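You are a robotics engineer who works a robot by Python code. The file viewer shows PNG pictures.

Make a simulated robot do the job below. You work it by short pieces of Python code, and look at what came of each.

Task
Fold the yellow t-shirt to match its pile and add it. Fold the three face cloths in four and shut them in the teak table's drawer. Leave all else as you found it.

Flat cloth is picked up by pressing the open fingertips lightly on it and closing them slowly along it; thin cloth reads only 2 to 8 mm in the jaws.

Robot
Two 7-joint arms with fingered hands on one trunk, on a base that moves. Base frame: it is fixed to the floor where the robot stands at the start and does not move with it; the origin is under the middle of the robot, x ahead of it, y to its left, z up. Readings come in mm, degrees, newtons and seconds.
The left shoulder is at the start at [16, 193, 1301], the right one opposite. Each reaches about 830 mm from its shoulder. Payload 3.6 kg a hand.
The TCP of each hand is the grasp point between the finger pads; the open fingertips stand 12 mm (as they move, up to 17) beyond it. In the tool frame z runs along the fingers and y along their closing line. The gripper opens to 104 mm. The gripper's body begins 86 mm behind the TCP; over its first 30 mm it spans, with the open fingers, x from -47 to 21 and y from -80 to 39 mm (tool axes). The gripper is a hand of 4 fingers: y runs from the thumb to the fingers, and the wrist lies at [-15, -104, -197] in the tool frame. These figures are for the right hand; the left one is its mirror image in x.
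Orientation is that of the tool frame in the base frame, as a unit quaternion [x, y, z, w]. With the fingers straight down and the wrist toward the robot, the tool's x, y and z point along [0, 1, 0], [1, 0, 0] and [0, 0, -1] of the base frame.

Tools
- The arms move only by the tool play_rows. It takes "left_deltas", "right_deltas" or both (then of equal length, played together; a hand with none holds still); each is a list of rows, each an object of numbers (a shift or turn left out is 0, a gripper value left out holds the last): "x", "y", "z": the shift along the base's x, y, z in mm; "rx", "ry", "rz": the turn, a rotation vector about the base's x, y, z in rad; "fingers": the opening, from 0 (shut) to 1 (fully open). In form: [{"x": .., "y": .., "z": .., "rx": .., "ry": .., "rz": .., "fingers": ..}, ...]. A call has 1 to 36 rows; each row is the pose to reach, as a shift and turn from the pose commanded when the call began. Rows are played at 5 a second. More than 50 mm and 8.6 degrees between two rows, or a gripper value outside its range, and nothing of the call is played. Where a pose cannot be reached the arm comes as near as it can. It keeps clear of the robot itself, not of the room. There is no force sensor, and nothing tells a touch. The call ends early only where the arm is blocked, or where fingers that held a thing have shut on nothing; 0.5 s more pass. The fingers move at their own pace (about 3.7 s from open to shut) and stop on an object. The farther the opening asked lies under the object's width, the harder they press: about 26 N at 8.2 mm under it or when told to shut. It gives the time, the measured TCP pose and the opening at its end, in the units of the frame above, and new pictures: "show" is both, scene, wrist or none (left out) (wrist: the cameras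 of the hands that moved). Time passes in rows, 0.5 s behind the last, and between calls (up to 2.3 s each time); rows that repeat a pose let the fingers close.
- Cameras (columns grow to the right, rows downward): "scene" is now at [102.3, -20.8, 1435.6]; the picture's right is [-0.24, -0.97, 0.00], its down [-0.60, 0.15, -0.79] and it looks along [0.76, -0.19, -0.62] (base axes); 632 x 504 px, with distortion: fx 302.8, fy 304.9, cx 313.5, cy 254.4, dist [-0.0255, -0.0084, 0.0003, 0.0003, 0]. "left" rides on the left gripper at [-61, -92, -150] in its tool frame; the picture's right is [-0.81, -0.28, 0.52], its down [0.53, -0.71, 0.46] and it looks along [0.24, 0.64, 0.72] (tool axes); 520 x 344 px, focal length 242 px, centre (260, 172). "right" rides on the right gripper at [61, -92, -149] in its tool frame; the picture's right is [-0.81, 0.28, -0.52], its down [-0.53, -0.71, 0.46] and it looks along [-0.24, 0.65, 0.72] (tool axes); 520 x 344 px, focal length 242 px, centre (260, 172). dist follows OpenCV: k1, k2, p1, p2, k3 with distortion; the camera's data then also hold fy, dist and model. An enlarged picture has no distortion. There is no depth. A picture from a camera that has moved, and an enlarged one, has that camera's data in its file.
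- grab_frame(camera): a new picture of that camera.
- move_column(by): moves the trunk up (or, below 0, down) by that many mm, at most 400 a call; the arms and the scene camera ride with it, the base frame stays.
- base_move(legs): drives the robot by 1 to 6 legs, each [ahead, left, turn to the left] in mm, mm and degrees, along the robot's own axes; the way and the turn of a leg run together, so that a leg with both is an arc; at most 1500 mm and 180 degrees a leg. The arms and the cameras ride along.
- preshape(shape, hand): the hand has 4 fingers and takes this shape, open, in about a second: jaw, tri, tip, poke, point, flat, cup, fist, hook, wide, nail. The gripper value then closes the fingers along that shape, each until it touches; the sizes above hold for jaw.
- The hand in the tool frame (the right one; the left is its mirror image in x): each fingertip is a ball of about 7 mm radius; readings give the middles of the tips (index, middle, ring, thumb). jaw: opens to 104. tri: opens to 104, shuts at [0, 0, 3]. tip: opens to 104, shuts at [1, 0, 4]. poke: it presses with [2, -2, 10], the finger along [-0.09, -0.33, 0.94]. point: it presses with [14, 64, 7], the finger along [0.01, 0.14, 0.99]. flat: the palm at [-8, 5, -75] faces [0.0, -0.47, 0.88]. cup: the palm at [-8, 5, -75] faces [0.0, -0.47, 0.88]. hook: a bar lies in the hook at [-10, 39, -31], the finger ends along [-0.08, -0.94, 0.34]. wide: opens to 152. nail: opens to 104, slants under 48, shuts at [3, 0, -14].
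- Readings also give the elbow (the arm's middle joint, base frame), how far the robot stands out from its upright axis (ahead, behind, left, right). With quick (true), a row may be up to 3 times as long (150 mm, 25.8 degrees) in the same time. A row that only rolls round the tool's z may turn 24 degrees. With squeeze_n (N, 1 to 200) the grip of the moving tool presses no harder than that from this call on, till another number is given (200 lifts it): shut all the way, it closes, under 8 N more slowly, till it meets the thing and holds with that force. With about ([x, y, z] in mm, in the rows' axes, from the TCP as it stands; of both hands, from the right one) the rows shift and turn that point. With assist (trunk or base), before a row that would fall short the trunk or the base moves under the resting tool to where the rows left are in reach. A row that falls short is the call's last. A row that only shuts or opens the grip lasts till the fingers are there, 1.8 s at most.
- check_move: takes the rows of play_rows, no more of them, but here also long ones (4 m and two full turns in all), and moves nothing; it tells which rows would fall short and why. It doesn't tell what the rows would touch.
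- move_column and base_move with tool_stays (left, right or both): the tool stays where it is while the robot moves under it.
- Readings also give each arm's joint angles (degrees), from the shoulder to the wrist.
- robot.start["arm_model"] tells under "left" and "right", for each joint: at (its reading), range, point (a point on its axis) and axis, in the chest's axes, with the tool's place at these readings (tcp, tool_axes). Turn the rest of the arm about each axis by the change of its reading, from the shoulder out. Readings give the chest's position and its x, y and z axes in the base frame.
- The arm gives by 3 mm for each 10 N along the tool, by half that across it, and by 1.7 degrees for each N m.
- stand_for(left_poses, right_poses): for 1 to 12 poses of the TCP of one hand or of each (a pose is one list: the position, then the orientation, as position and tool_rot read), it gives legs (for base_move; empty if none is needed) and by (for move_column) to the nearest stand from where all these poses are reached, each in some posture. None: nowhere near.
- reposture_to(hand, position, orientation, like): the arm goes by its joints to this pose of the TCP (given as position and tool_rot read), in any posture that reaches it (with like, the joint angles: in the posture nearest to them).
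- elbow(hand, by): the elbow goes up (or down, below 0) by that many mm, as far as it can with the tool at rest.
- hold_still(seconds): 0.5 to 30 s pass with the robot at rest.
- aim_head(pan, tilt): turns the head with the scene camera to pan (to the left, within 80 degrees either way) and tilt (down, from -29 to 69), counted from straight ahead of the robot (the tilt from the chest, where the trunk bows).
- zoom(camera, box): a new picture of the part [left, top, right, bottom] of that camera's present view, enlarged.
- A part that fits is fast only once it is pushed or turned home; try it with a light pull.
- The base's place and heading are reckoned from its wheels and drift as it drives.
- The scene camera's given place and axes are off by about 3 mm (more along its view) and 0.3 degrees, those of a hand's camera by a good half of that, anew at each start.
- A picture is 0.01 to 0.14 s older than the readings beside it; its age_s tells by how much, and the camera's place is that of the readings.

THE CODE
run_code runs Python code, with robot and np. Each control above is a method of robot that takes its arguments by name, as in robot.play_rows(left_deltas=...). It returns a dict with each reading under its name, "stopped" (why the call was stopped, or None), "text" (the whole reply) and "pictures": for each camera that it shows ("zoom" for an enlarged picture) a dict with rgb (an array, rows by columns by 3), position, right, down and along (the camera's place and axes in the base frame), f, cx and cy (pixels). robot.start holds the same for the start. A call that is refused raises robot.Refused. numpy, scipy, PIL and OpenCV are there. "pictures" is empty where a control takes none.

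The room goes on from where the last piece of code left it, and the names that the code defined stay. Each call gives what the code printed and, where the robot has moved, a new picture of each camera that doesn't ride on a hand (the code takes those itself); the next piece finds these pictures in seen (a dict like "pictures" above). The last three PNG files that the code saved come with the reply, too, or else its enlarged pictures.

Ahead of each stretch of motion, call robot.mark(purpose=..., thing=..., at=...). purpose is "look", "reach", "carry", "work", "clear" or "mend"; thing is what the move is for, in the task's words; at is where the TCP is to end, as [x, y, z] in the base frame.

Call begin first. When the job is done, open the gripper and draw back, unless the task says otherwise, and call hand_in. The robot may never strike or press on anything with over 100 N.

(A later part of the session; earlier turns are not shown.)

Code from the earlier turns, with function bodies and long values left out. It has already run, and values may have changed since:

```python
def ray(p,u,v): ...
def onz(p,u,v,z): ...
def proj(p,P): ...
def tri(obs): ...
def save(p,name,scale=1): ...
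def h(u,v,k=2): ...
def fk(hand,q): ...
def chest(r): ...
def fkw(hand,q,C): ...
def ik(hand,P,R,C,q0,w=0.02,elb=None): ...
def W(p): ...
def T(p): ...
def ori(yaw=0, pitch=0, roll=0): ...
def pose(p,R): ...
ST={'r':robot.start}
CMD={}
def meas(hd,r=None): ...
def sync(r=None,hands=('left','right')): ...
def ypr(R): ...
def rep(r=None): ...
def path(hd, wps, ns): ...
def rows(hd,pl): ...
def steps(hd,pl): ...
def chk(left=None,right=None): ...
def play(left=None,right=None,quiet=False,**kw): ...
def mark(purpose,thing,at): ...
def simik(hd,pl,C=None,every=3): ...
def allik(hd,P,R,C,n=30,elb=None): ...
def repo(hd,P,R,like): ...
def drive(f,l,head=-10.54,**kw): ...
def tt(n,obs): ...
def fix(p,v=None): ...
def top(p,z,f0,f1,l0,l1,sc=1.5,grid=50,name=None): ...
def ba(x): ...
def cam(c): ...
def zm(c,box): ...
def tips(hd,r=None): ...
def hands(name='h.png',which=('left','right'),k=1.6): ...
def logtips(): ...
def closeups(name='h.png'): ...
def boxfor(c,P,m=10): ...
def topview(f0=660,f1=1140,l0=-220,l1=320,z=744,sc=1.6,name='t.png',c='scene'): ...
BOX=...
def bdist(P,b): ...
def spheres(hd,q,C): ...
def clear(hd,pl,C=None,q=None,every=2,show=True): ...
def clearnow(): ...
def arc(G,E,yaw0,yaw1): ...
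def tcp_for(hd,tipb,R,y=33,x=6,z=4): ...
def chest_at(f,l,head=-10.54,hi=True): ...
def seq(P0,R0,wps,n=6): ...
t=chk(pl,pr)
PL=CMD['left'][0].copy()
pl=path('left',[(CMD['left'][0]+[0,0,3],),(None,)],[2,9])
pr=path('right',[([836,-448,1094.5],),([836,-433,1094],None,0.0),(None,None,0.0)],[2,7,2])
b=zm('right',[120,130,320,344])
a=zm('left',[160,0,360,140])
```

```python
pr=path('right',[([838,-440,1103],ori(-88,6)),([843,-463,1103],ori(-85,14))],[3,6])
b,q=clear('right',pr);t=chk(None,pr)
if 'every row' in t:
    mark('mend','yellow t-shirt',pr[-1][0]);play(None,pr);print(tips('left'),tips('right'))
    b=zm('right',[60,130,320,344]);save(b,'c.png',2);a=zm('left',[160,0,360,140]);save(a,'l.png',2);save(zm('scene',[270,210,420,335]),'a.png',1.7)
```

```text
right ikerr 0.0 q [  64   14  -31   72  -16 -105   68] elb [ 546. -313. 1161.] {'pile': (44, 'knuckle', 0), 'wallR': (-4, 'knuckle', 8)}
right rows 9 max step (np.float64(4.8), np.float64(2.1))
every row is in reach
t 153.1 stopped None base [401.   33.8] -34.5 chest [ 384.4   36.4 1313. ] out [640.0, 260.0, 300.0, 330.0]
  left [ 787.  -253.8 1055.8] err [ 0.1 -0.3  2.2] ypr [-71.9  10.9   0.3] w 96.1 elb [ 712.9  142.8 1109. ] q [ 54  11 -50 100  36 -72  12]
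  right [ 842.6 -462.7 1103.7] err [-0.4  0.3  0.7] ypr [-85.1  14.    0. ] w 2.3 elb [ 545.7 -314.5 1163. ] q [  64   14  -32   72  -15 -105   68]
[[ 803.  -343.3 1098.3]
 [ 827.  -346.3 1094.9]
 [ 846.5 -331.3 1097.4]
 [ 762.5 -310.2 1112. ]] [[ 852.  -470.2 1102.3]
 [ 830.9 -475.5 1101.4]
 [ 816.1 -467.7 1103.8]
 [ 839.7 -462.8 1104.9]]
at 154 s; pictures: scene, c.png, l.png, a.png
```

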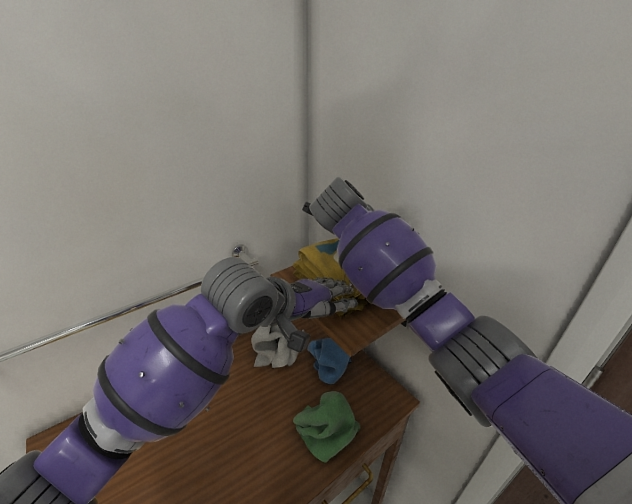

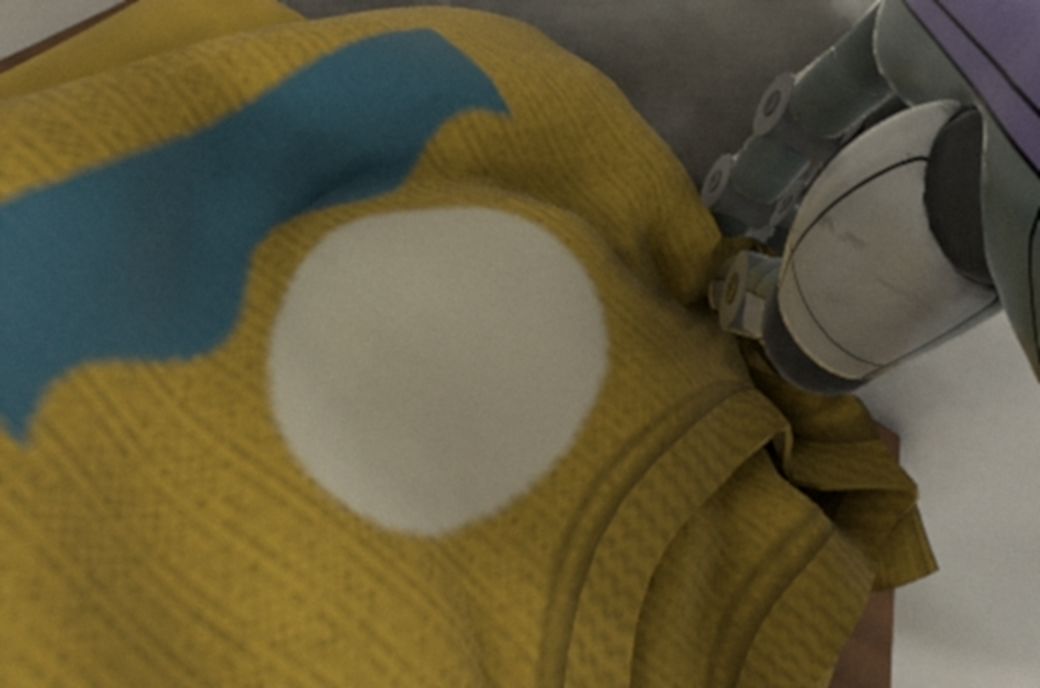

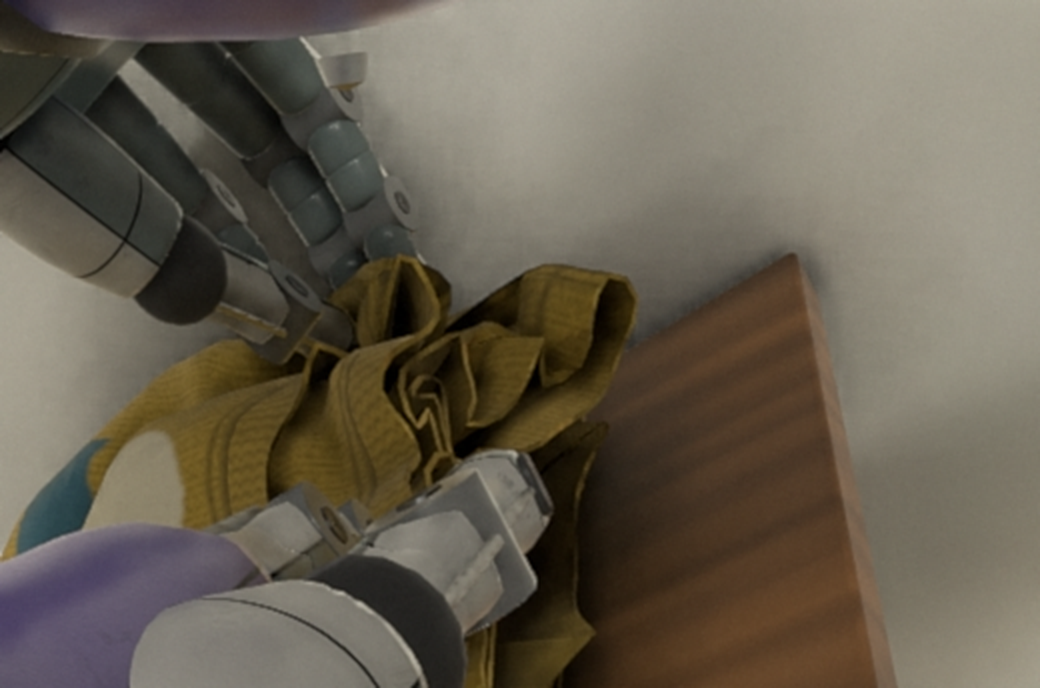

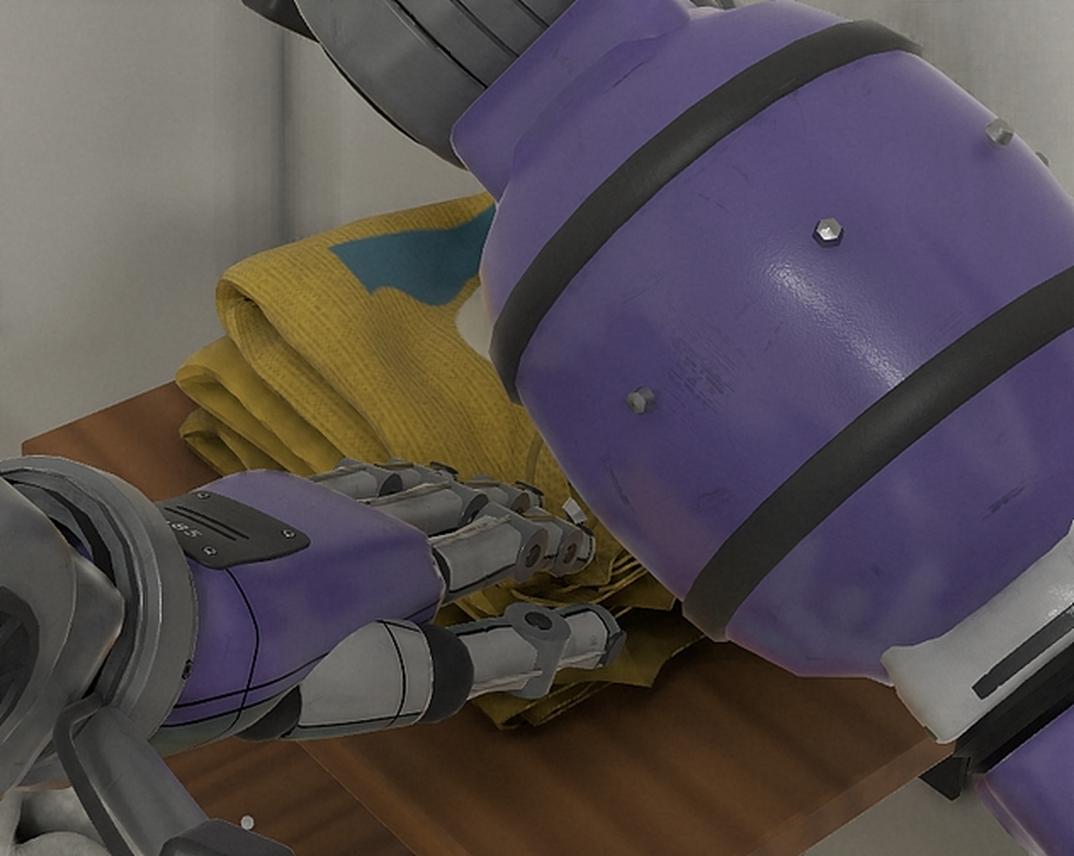

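```python
pr=path('right',[([843,-470,1101],ori(-85,18)),([842,-460,1108],ori(-85,14),0.22),([835,-448,1150],ori(-78,8),0.3),([790,-415,1200],ori(-15,12),0.4)],[2,5,4,9])
b,q=clear('right',pr);t=chk(None,pr)
if 'every row' in t:
    mark('mend','yellow t-shirt',pr[-1][0]);play(None,pr)
    P5=zm('scene',[280,228,412,333]);save(P5,'a.png',1.7);R6=zm('right',[70,150,330,344]);save(R6,'r.png',2.2);L6=zm('left',[160,0,360,140]);save(L6,'l.png',2)
```

```text
right ikerr 0.0 q [ 56  34 -12 106  39 -94  13] elb [ 453. -389. 1157.] {'pile': (54, 'knuckle', 0), 'wallR': (-6, 'knuckle', 2)}
right rows 20 max step (np.float64(13.7), np.float64(7.0))
every row is in reach
t 158.1 stopped None base [401.1  33.7] -34.5 chest [ 385.4   35.9 1312.3] out [600.0, 260.0, 300.0, 430.0]
  left [ 787.1 -254.2 1055.5] err [ 0.1 -0.7  1.9] ypr [-72.   10.8   0.3] w 96.1 elb [ 714.1  142.  1109. ] q [ 54  11 -50 100  36 -72  12]
  right [ 789.6 -415.4 1200.4] err [-0.4 -0.4  0.4] ypr [-14.9  11.9  -0.2] w 41.4 elb [ 454.9 -389.4 1156. ] q [ 56  34 -12 106  39 -94  13]
at 158 s; pictures: scene, a.png, r.png, l.png
```

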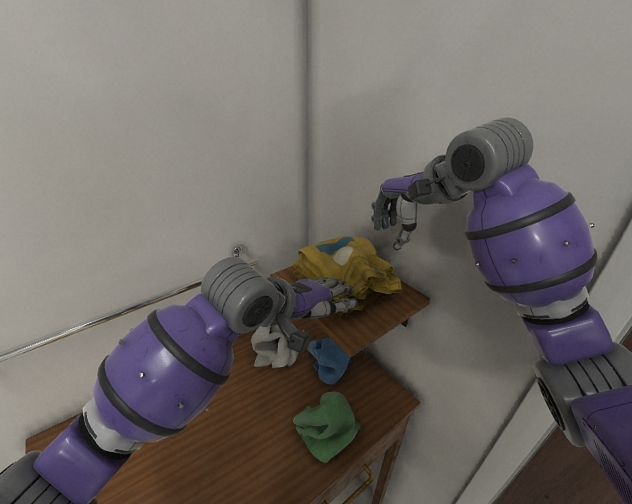

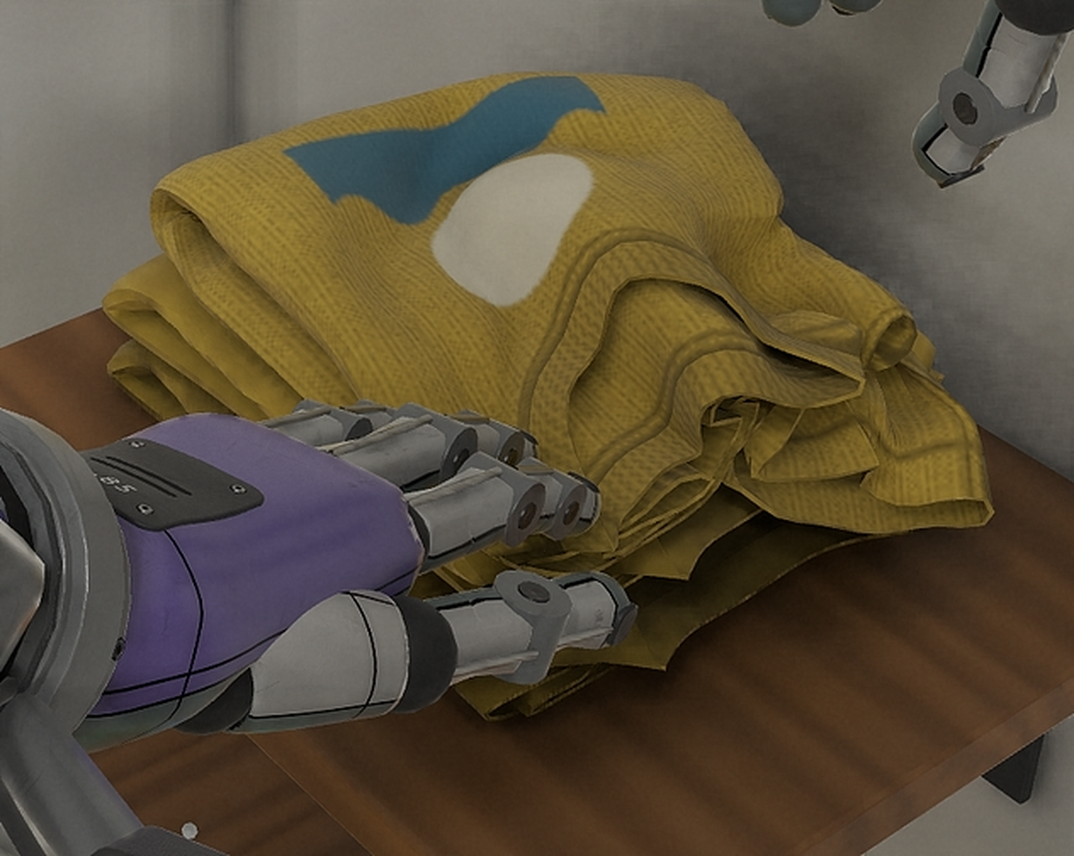

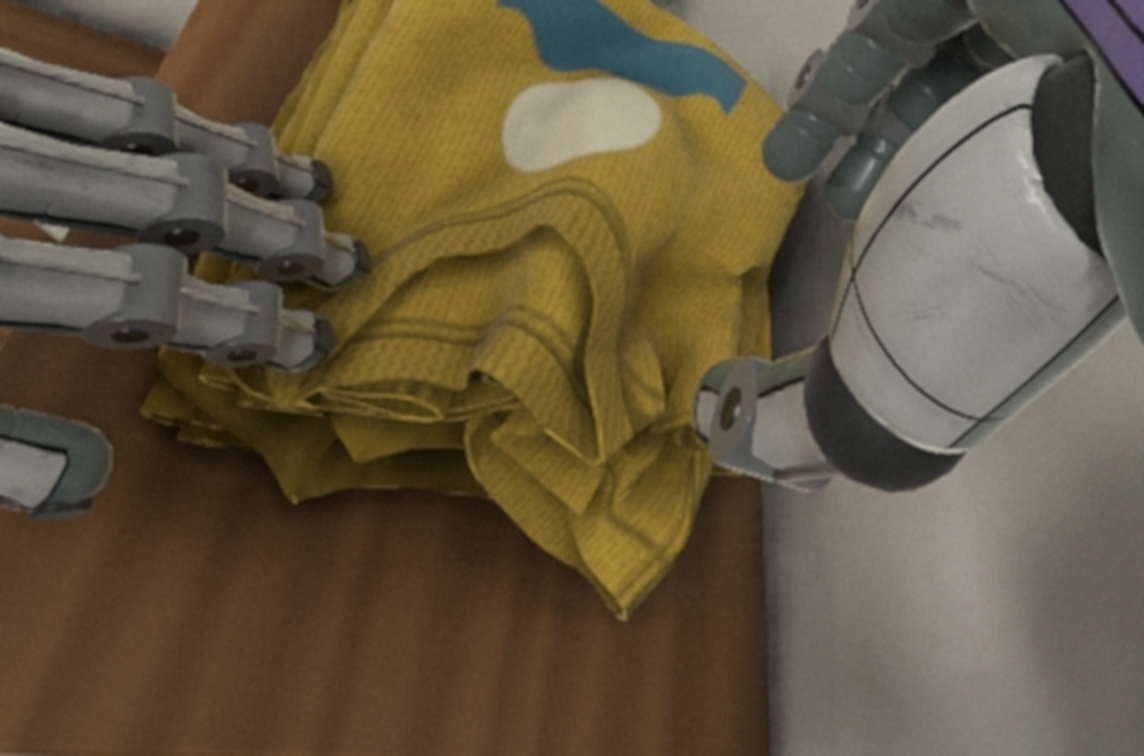

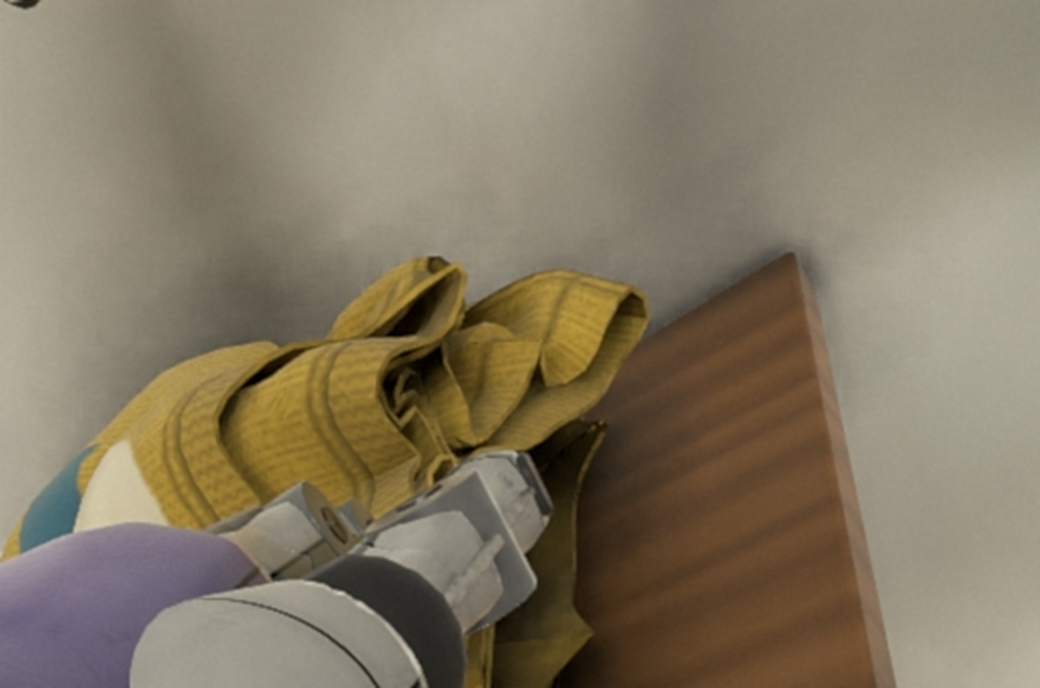

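```python
tt('hem R corner',[(P5,*h(992,517,1.7)),(R6,*h(624,619,2.2)),(L6,*h(648,312,2))])
tt('flap pt',[(P5,*h(876,464,1.7)),(R6,*h(583,512,2.2)),(L6,*h(541,342,2))])
tt('flap pt2',[(P5,*h(862,490,1.7)),(L6,*h(548,386,2))])
tt('neck R',[(P5,*h(863,385,1.7)),(R6,*h(600,462,2.2)),(L6,*h(440,342,2))])
tt('shoulder R',[(P5,*h(912,325,1.7)),(L6,*h(460,268,2))])
tt('pleat low',[(P5,*h(724,484,1.7)),(R6,*h(470,462,2.2))])
tt('hem stitch on edge',[(P5,*h(968,420,1.7)),(R6,*h(670,563,2.2)),(L6,*h(580,275,2))])
tt('blue near R',[(P5,*h(607,112,1.7)),(R6,*h(729,113,2.2))])
```

```text
hem R corner [ 760.3 -445.2 1072.7] [0.9 0.8 0.2]
flap pt [ 779.4 -423.5 1087.7] [0.5 0.8 0.6]
flap pt2 [ 782.6 -423.3 1078. ] [0.7 0.7]
neck R [ 792.1 -423.6 1101. ] [5.  3.9 5.9]
shoulder R [ 797.8 -455.9 1103. ] [1.9 1.9]
pleat low [ 792.1 -390.4 1086.4] [4.2 4.2]
hem stitch on edge [ 771.8 -449.3 1089.4] [3.6 1.2 2.5]
blue near R [ 905.7 -447.8 1120.6] [0.7 0.7]
at 158 s; pictures: none, as the robot has not moved
```

```python
RP=ori(-30,56);PP=np.array([772,-436,1082.]);hd_=np.array([0.866,-0.5,0])
pr=path('right',[([750,-415,1150],ori(-24,36),0.35),(PP-hd_*42+[0,0,6],RP,0.34),(PP,RP,0.34)],[6,7,5])
b,q=clear('right',pr);t=chk(None,pr);simik('right',pr)
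if 'every row' in t:
    mark('mend','yellow t-shirt',PP);play(None,pr);print(tips('right'))
    P5=zm('scene',[320,235,432,325]);save(P5,'a.png',1.7);R6=zm('right',[130,120,330,280]);save(R6,'r.png',2);L6=zm('left',[200,0,400,140]);save(L6,'l.png',2)
```

```text
right ikerr 0.0 q [  8  13   5 115  -5 -24  17] elb [ 324. -228. 1006.] {'shelf': (54, 'hand', 17), 'pile': (49, 'knuckle', 17), 'wallR': (48, 'knuckle', 17)}
right rows 18 max step (np.float64(12.5), np.float64(4.3))
every row is in reach
0 [ 50.  35.  -9. 111.  37. -91.  15.] 0.0 elb [ 434.9 -386.7 1137.9]
3 [ 33.  35.  -2. 124.  27. -78.  18.] 0.0 elb [ 376.4 -364.1 1088.1]
6 [ 17.  30.   2. 129.  14. -61.  20.] 0.0 elb [ 329.6 -320.3 1047.6]
9 [  6.  22.   4. 128.   3. -43.  20.] 0.0 elb [ 296.5 -267.6 1021.3]
12 [  1.  13.   6. 124.  -6. -26.  19.] 0.0 elb [ 287.2 -213.5 1005.5]
15 [  4.  13.   5. 120.  -6. -25.  19.] 0.0 elb [ 301.9 -220.2 1005.5]
17 [  8.  14.   4. 115.  -6. -24.  19.] 0.0 elb [ 322.3 -230.3 1007.1]
t 162.2 stopped None base [401.   33.8] -34.5 chest [ 385.3   36.1 1312.3] out [570.0, 260.0, 300.0, 350.0]
  left [ 786.9 -253.9 1055.7] err [-0.  -0.4  2.1] ypr [-72.   11.    0.3] w 96.1 elb [ 713.9  143.  1108. ] q [ 54  11 -50 100  36 -72  12]
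  right [ 771.8 -435.9 1082.2] err [-0.2  0.1  0.2] ypr [-29.6  55.9  -0.3] w 35.3 elb [ 319.5 -235.5 1009. ] q [  8  15   4 115  -7 -24  21]
[[ 790.1 -439.1 1101. ]
 [ 781.7 -453.4 1101.2]
 [ 770.5 -466.4 1102.8]
 [ 761.3 -429.7 1059.4]]
at 162 s; pictures: scene, a.png, r.png, l.png
```

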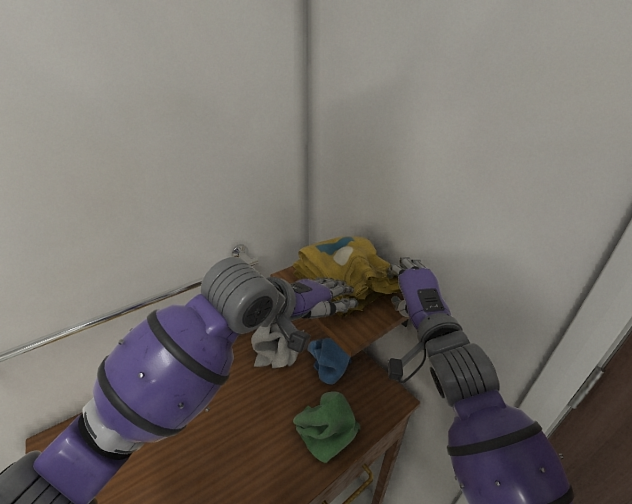

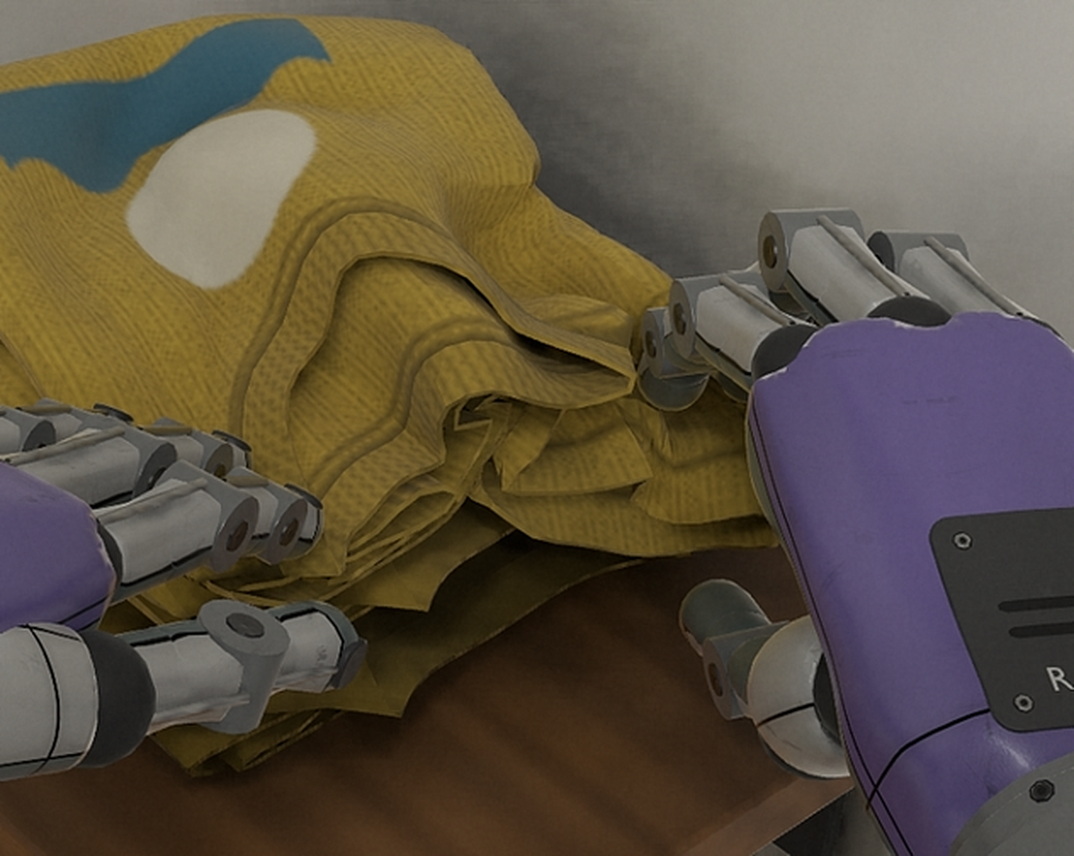

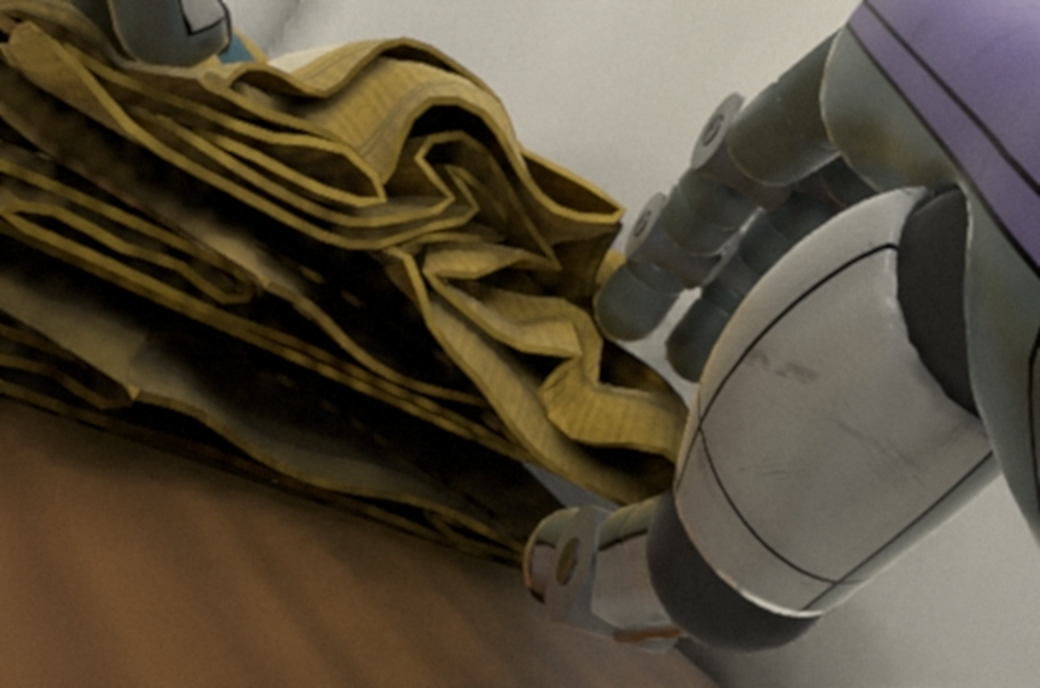

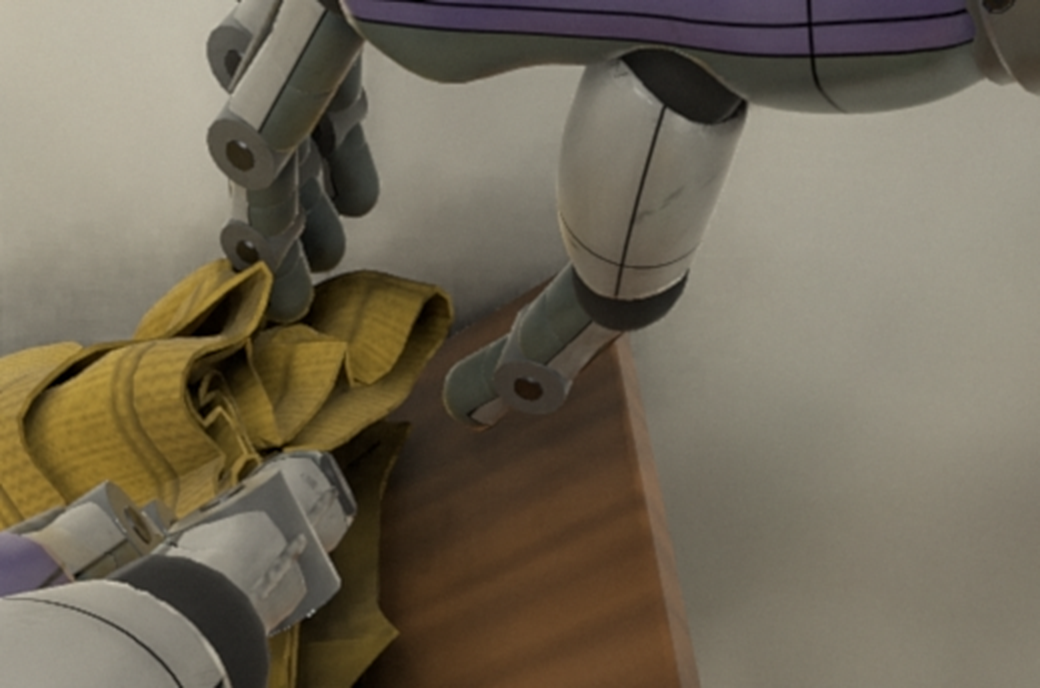

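```python
pr=path('right',[([778,-438,1082],None,0.2),([779,-439,1083],None,0.0),(None,None,0.0)],[3,4,2])
mark('mend','yellow t-shirt',[792,-470,1095]);play(None,pr)
R6=zm('right',[130,120,330,280]);save(R6,'c.png',1.6)
if ST['r']['right_gripper_width']>1:
    pr=path('right',[([782,-452,1090],ori(-26,56)),([792,-469,1096],ori(-20,56))],[4,5]);clear('right',pr)
    play(None,pr);print(tips('right'))
    P5=zm('scene',[320,235,432,325]);save(P5,'a.png',1.7);R6=zm('right',[60,80,330,280]);save(R6,'r.png',2)
```

```text
t 164.6 stopped None base [401.   33.8] -34.5 chest [ 385.1   36.2 1312.3] out [570.0, 260.0, 300.0, 350.0]
  left [ 786.8 -253.8 1055.8] err [-0.2 -0.2  2.2] ypr [-72.   11.    0.3] w 96.1 elb [ 713.9  143.  1108. ] q [ 54  11 -50 100  36 -72  12]
  right [ 778.7 -438.8 1083.2] err [-0.3  0.2  0.2] ypr [-29.5  56.   -0.5] w 5.7 elb [ 327.1 -238.2 1009. ] q [ 10  15   3 114  -7 -24  21]
right ikerr 0.0 q [ 14  34  -2 106   9 -16  25] elb [ 308. -328. 1054.] {'shelf': (52, 'hand', 0), 'pile': (47, 'knuckle', 0), 'wallR': (10, 'knuckle', 8)}
t 167.1 stopped None base [401.   33.8] -34.5 chest [ 385.2   36.  1312.3] out [580.0, 260.0, 300.0, 440.0]
  left [ 786.8 -254.1 1055.7] err [-0.2 -0.5  2.1] ypr [-72.   11.    0.3] w 96.1 elb [ 714.1  142.  1108. ] q [ 54  11 -50 100  36 -72  12]
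  right [ 791.3 -469.2 1096.3] err [-0.7 -0.2  0.3] ypr [-19.9  56.   -0.5] w 1.1 elb [ 307.9 -326.2 1052. ] q [ 14  33  -2 106   9 -17  24]
[[ 801.8 -468.1 1101.7]
 [ 795.3 -484.1 1101.3]
 [ 783.  -494.8 1098.9]
 [ 792.  -472.3 1099.3]]
at 167 s; pictures: scene, c.png, a.png, r.png
```

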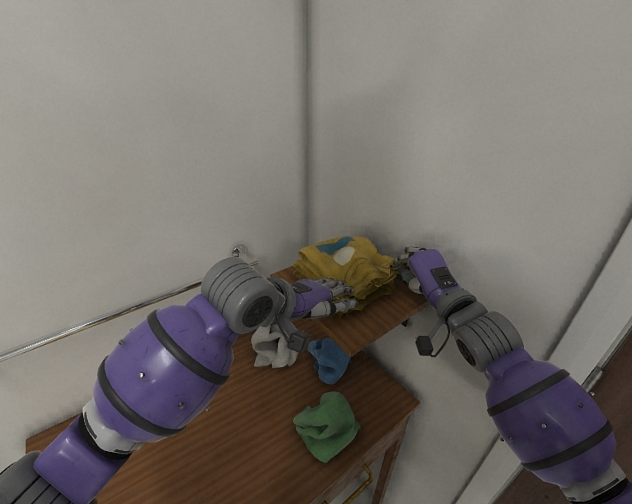

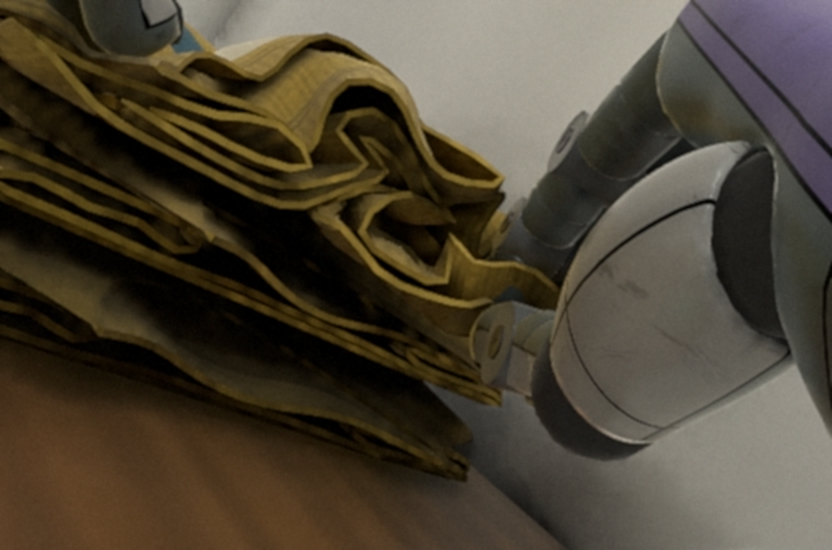

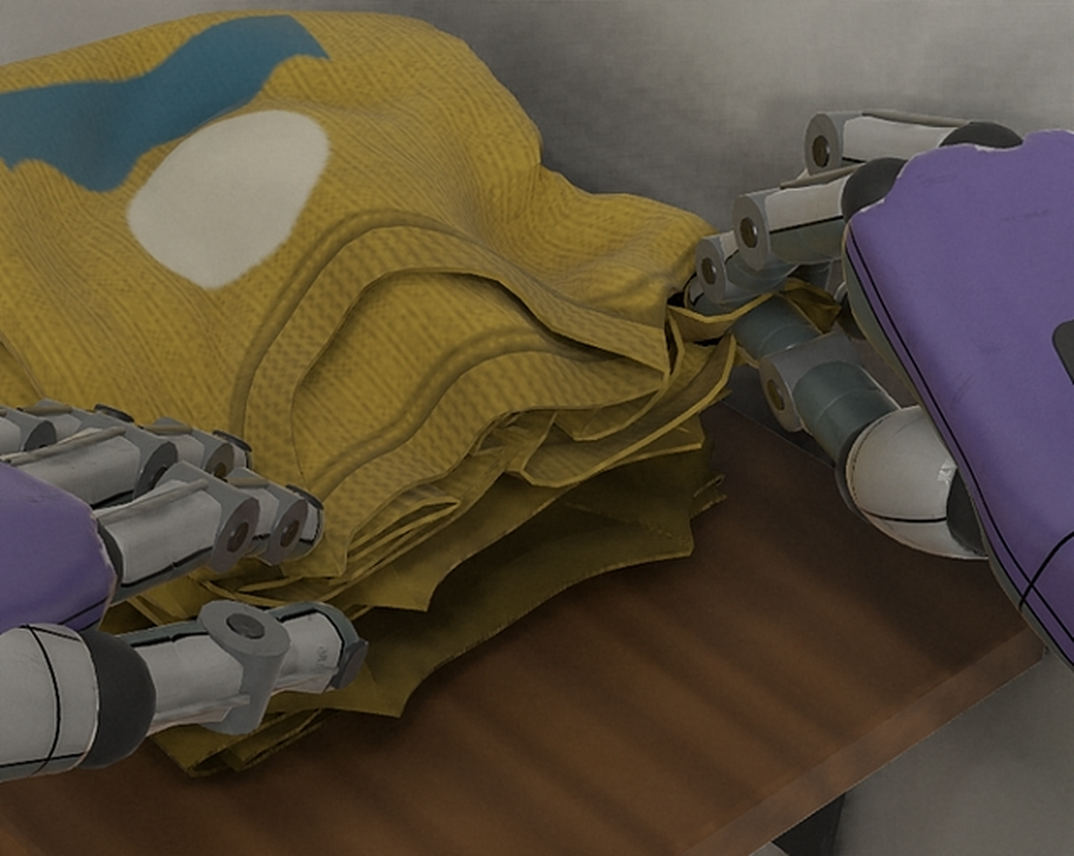

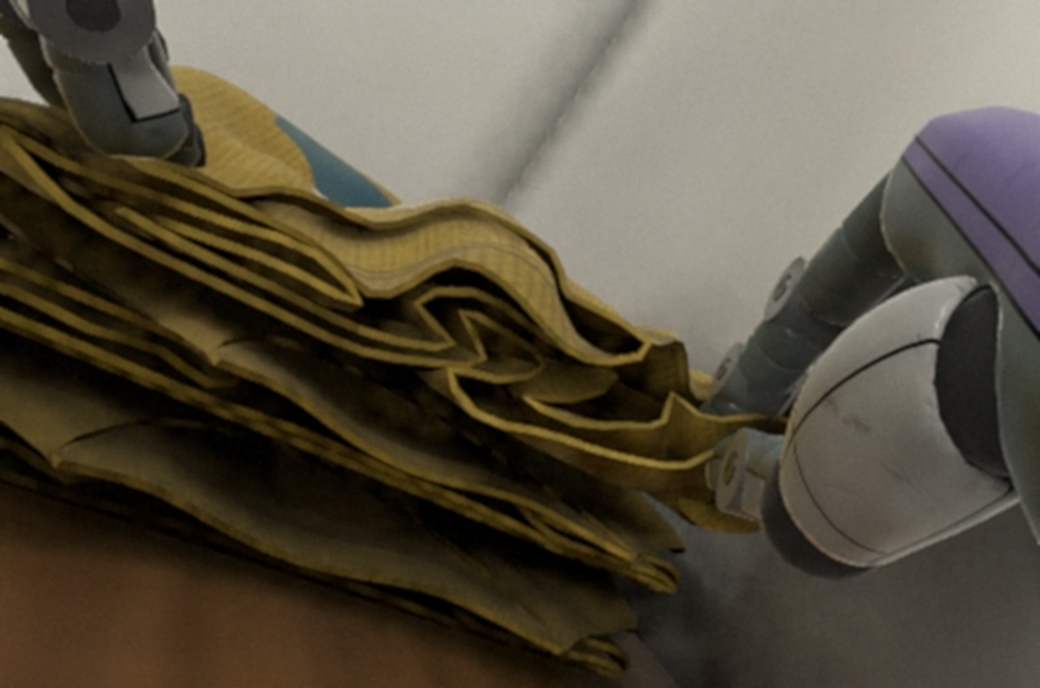

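```python
pr=path('right',[([797,-470,1095],ori(-18,56)),([796,-468,1097],None,0.2),([755,-452,1098],ori(-20,56),0.22),([690,-370,1120],ori(-25,45),0.35)],[2,4,5,6])
PL=CMD['left'][0].copy()
pl=path('left',[(None,),(PL+[0,4,30],),(PL+[0,70,75],)],[9,3,5])
clear('right',pr);t=chk(pl,pr)
if 'every row' in t:
    mark('clear','yellow t-shirt',pr[-1][0]);play(pl,pr)
    P5=zm('scene',[280,228,412,333]);save(P5,'a.png',1.7);R6=cam('right');save(R6,'r.png',2);L6=cam('left');save(L6,'l.png',2)
```

```text
right ikerr 0.0 q [ -3  29   5 142   3 -50  27] elb [ 243. -277. 1036.] {'shelf': (57, 'hand', 2), 'pile': (49, 'knuckle', 2), 'wallR': (8, 'knuckle', 2)}
left rows 17 max step (np.float64(21.5), np.float64(0.0))
right rows 17 max step (np.float64(23.0), np.float64(2.0))
every row is in reach
t 172.1 stopped None base [401.   33.8] -34.5 chest [ 384.9   36.3 1312.6] out [540.0, 260.0, 350.0, 420.0]
  left [ 786.8 -183.5 1128.7] err [-0.1  0.1  0.1] ypr [-72.   10.1   0.1] w 96.1 elb [ 740.5  185.6 1135. ] q [ 58  20 -43 114  46 -84  16]
  right [ 689.2 -369.9 1120.5] err [-0.8  0.1  0.5] ypr [-25.   45.2   0.2] w 35.3 elb [ 239.2 -280.  1039. ] q [ -4  29   5 142   3 -49  28]
at 172 s; pictures: scene, a.png, r.png, l.png
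```

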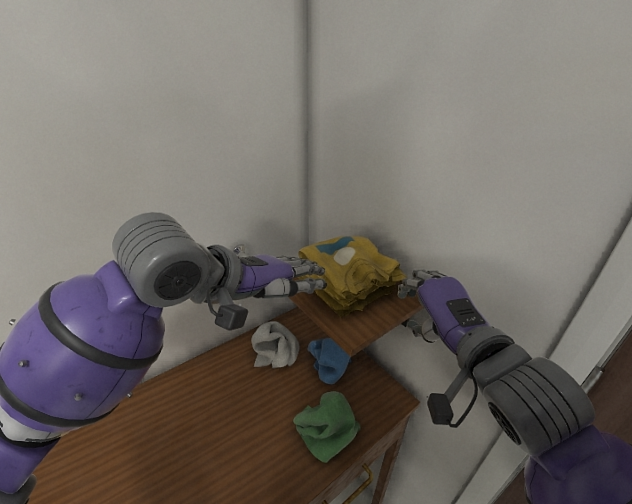

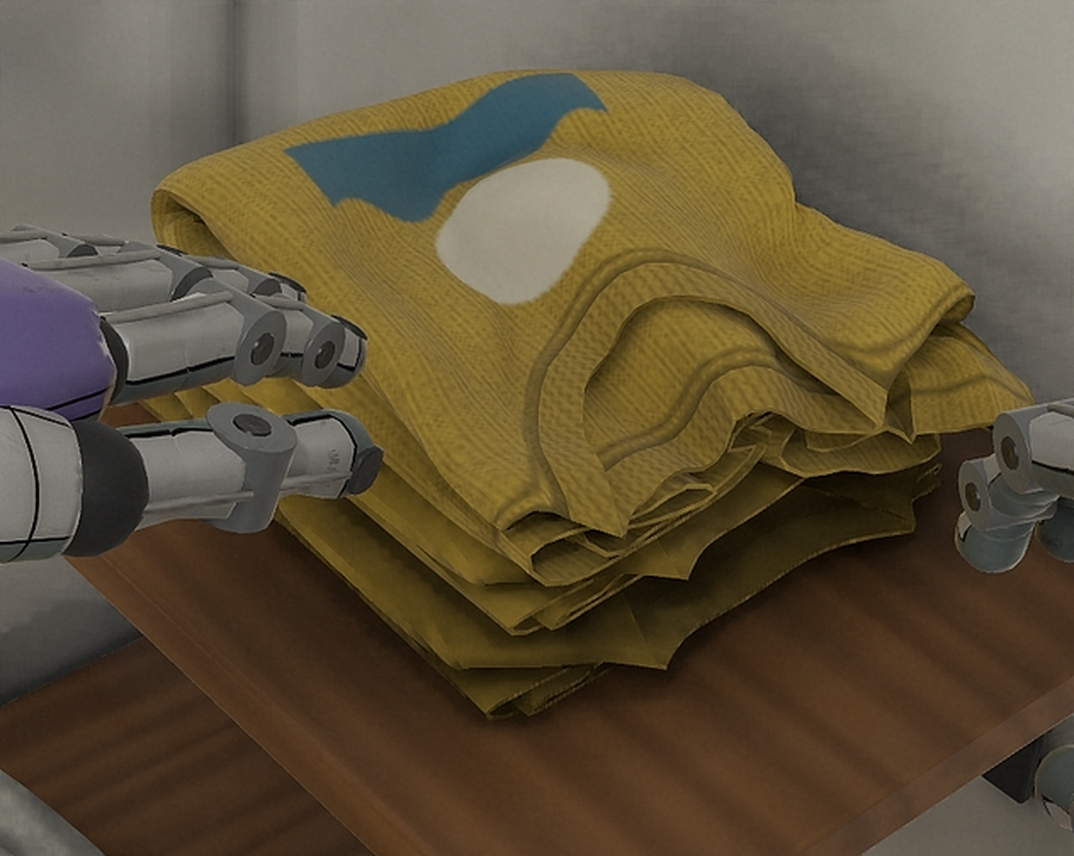

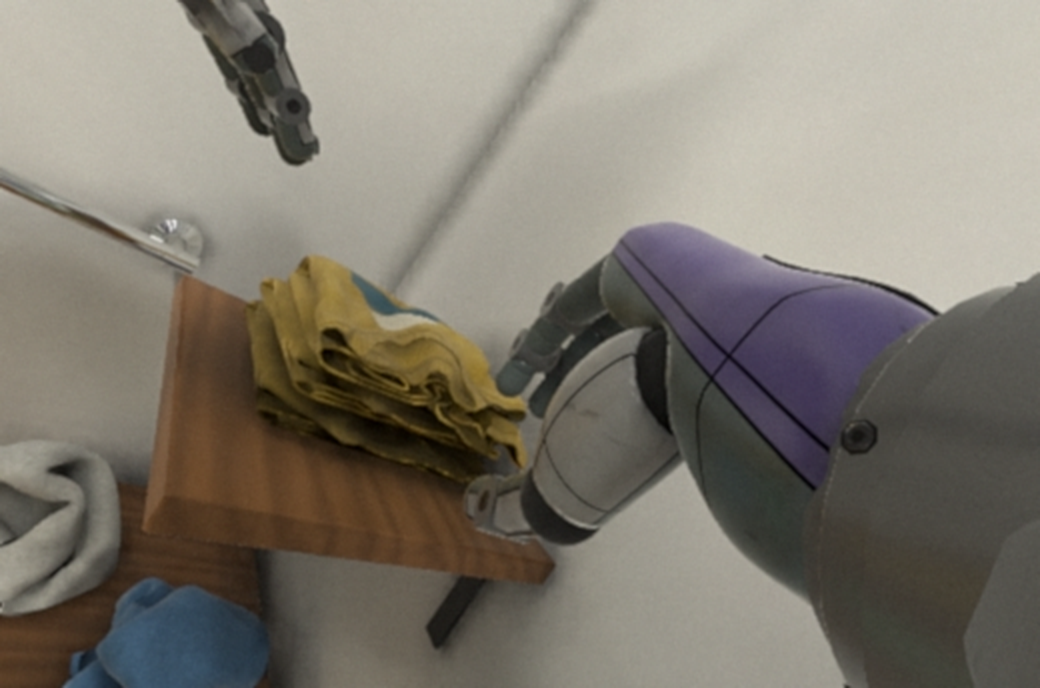

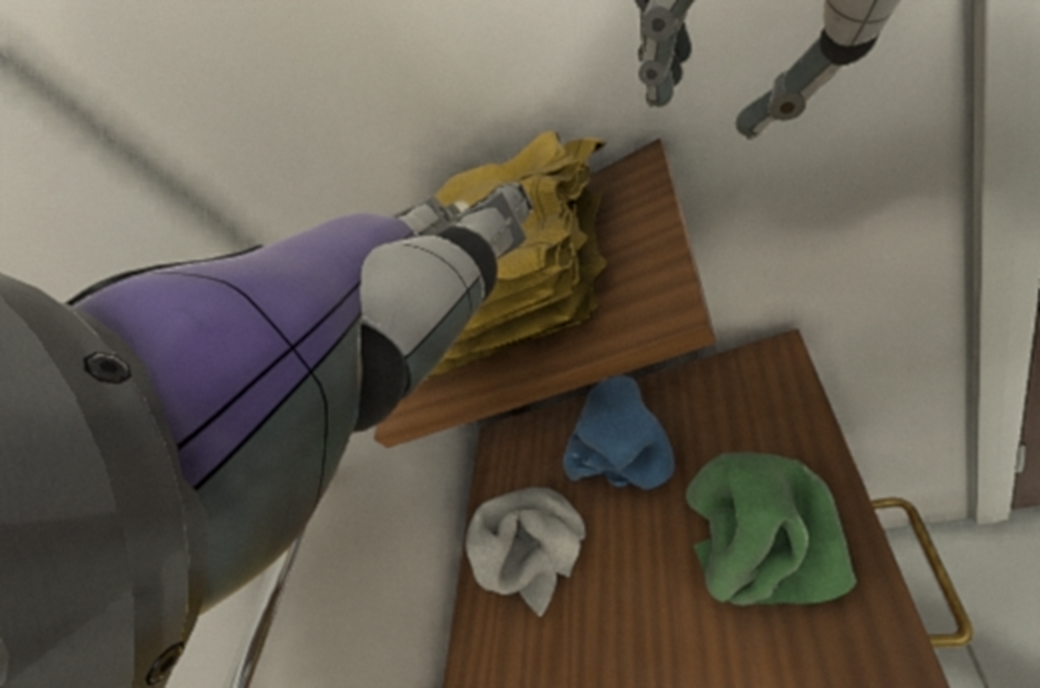

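```python
RF=ori(-68,25);mid=np.array(ST['r']['left_fingertips'][1]);print(mid,(np.array(ST['r']['left_fingertips'])-mid)@RF.T)
def fl(p): return np.array(p,float)-RF@mid
pl=path('left',[(fl([900,-400,1165]),RF),(fl([935,-468,1150]),),(fl([935,-468,1098]),),(None,),(fl([935,-468,1150]),)],[6,4,5,2,4])
clear('left',pl);t=chk(pl,None)
if 'every row' in t:
    mark('work','yellow t-shirt',fl([935,-468,1098]));play(pl[:17],None);print(tips('left'));save(cam('right'),'c.png',2)
    play(pl[17:],None);save(zm('right',[90,90,300,260]),'r.png',2);save(zm('scene',[280,228,412,333]),'a.png',1.7)
```

```text
[ 10.3 106.3 -18.8] [[-25.4   2.1   1.2]
 [  0.    0.    0. ]
 [ 17.3  16.7   0.6]
 [-68.8  34.3   3.9]]
left ikerr 0.0 q [ 69  -8 -47  54  40 -41  -2] elb [ 710.   36. 1178.] {'shelf': (29, 'knuckle', 16), 'pile': (-9, 'knuckle', 16)}
left rows 21 max step (np.float64(29.6), np.float64(2.6))
every row is in reach
t 175.6 stopped None base [401.   33.8] -34.5 chest [ 385.2   36.1 1312.4] out [710.0, 260.0, 260.0, 420.0]
  left [ 892.3 -390.  1036.9] err [-0.  -0.1  0.9] ypr [-67.9  25.1   0. ] w 0.0 elb [ 725.9   45.6 1193. ] q [ 74  -3 -70  48  51 -27   8]
  right [ 689.5 -370.4 1120.3] err [-0.5 -0.4  0.3] ypr [-24.8  45.2   0.1] w 35.3 elb [ 240.4 -280.8 1039. ] q [ -4  30   5 142   3 -49  28]
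[[ 910.3 -466.6 1100.6]
 [ 935.  -467.9 1099. ]
 [ 952.3 -451.2 1099.6]
 [ 867.4 -433.9 1103.8]]
t 177.0 stopped None base [401.   33.8] -34.5 chest [ 384.9   36.1 1312.8] out [710.0, 260.0, 260.0, 420.0]
  left [ 891.9 -389.8 1088. ] err [-0.5  0.1 -0. ] ypr [-68.   24.8   0.1] w 0.0 elb [ 743.7   53.9 1230. ] q [ 82  -1 -77  54  54 -30  16]
  right [ 689.6 -370.5 1120.2] err [-0.4 -0.5  0.2] ypr [-24.8  45.2   0.1] w 35.3 elb [ 239.4 -280.9 1039. ] q [ -4  30   5 142   3 -49  28]
at 177 s; pictures: scene, c.png, r.png, a.png
```

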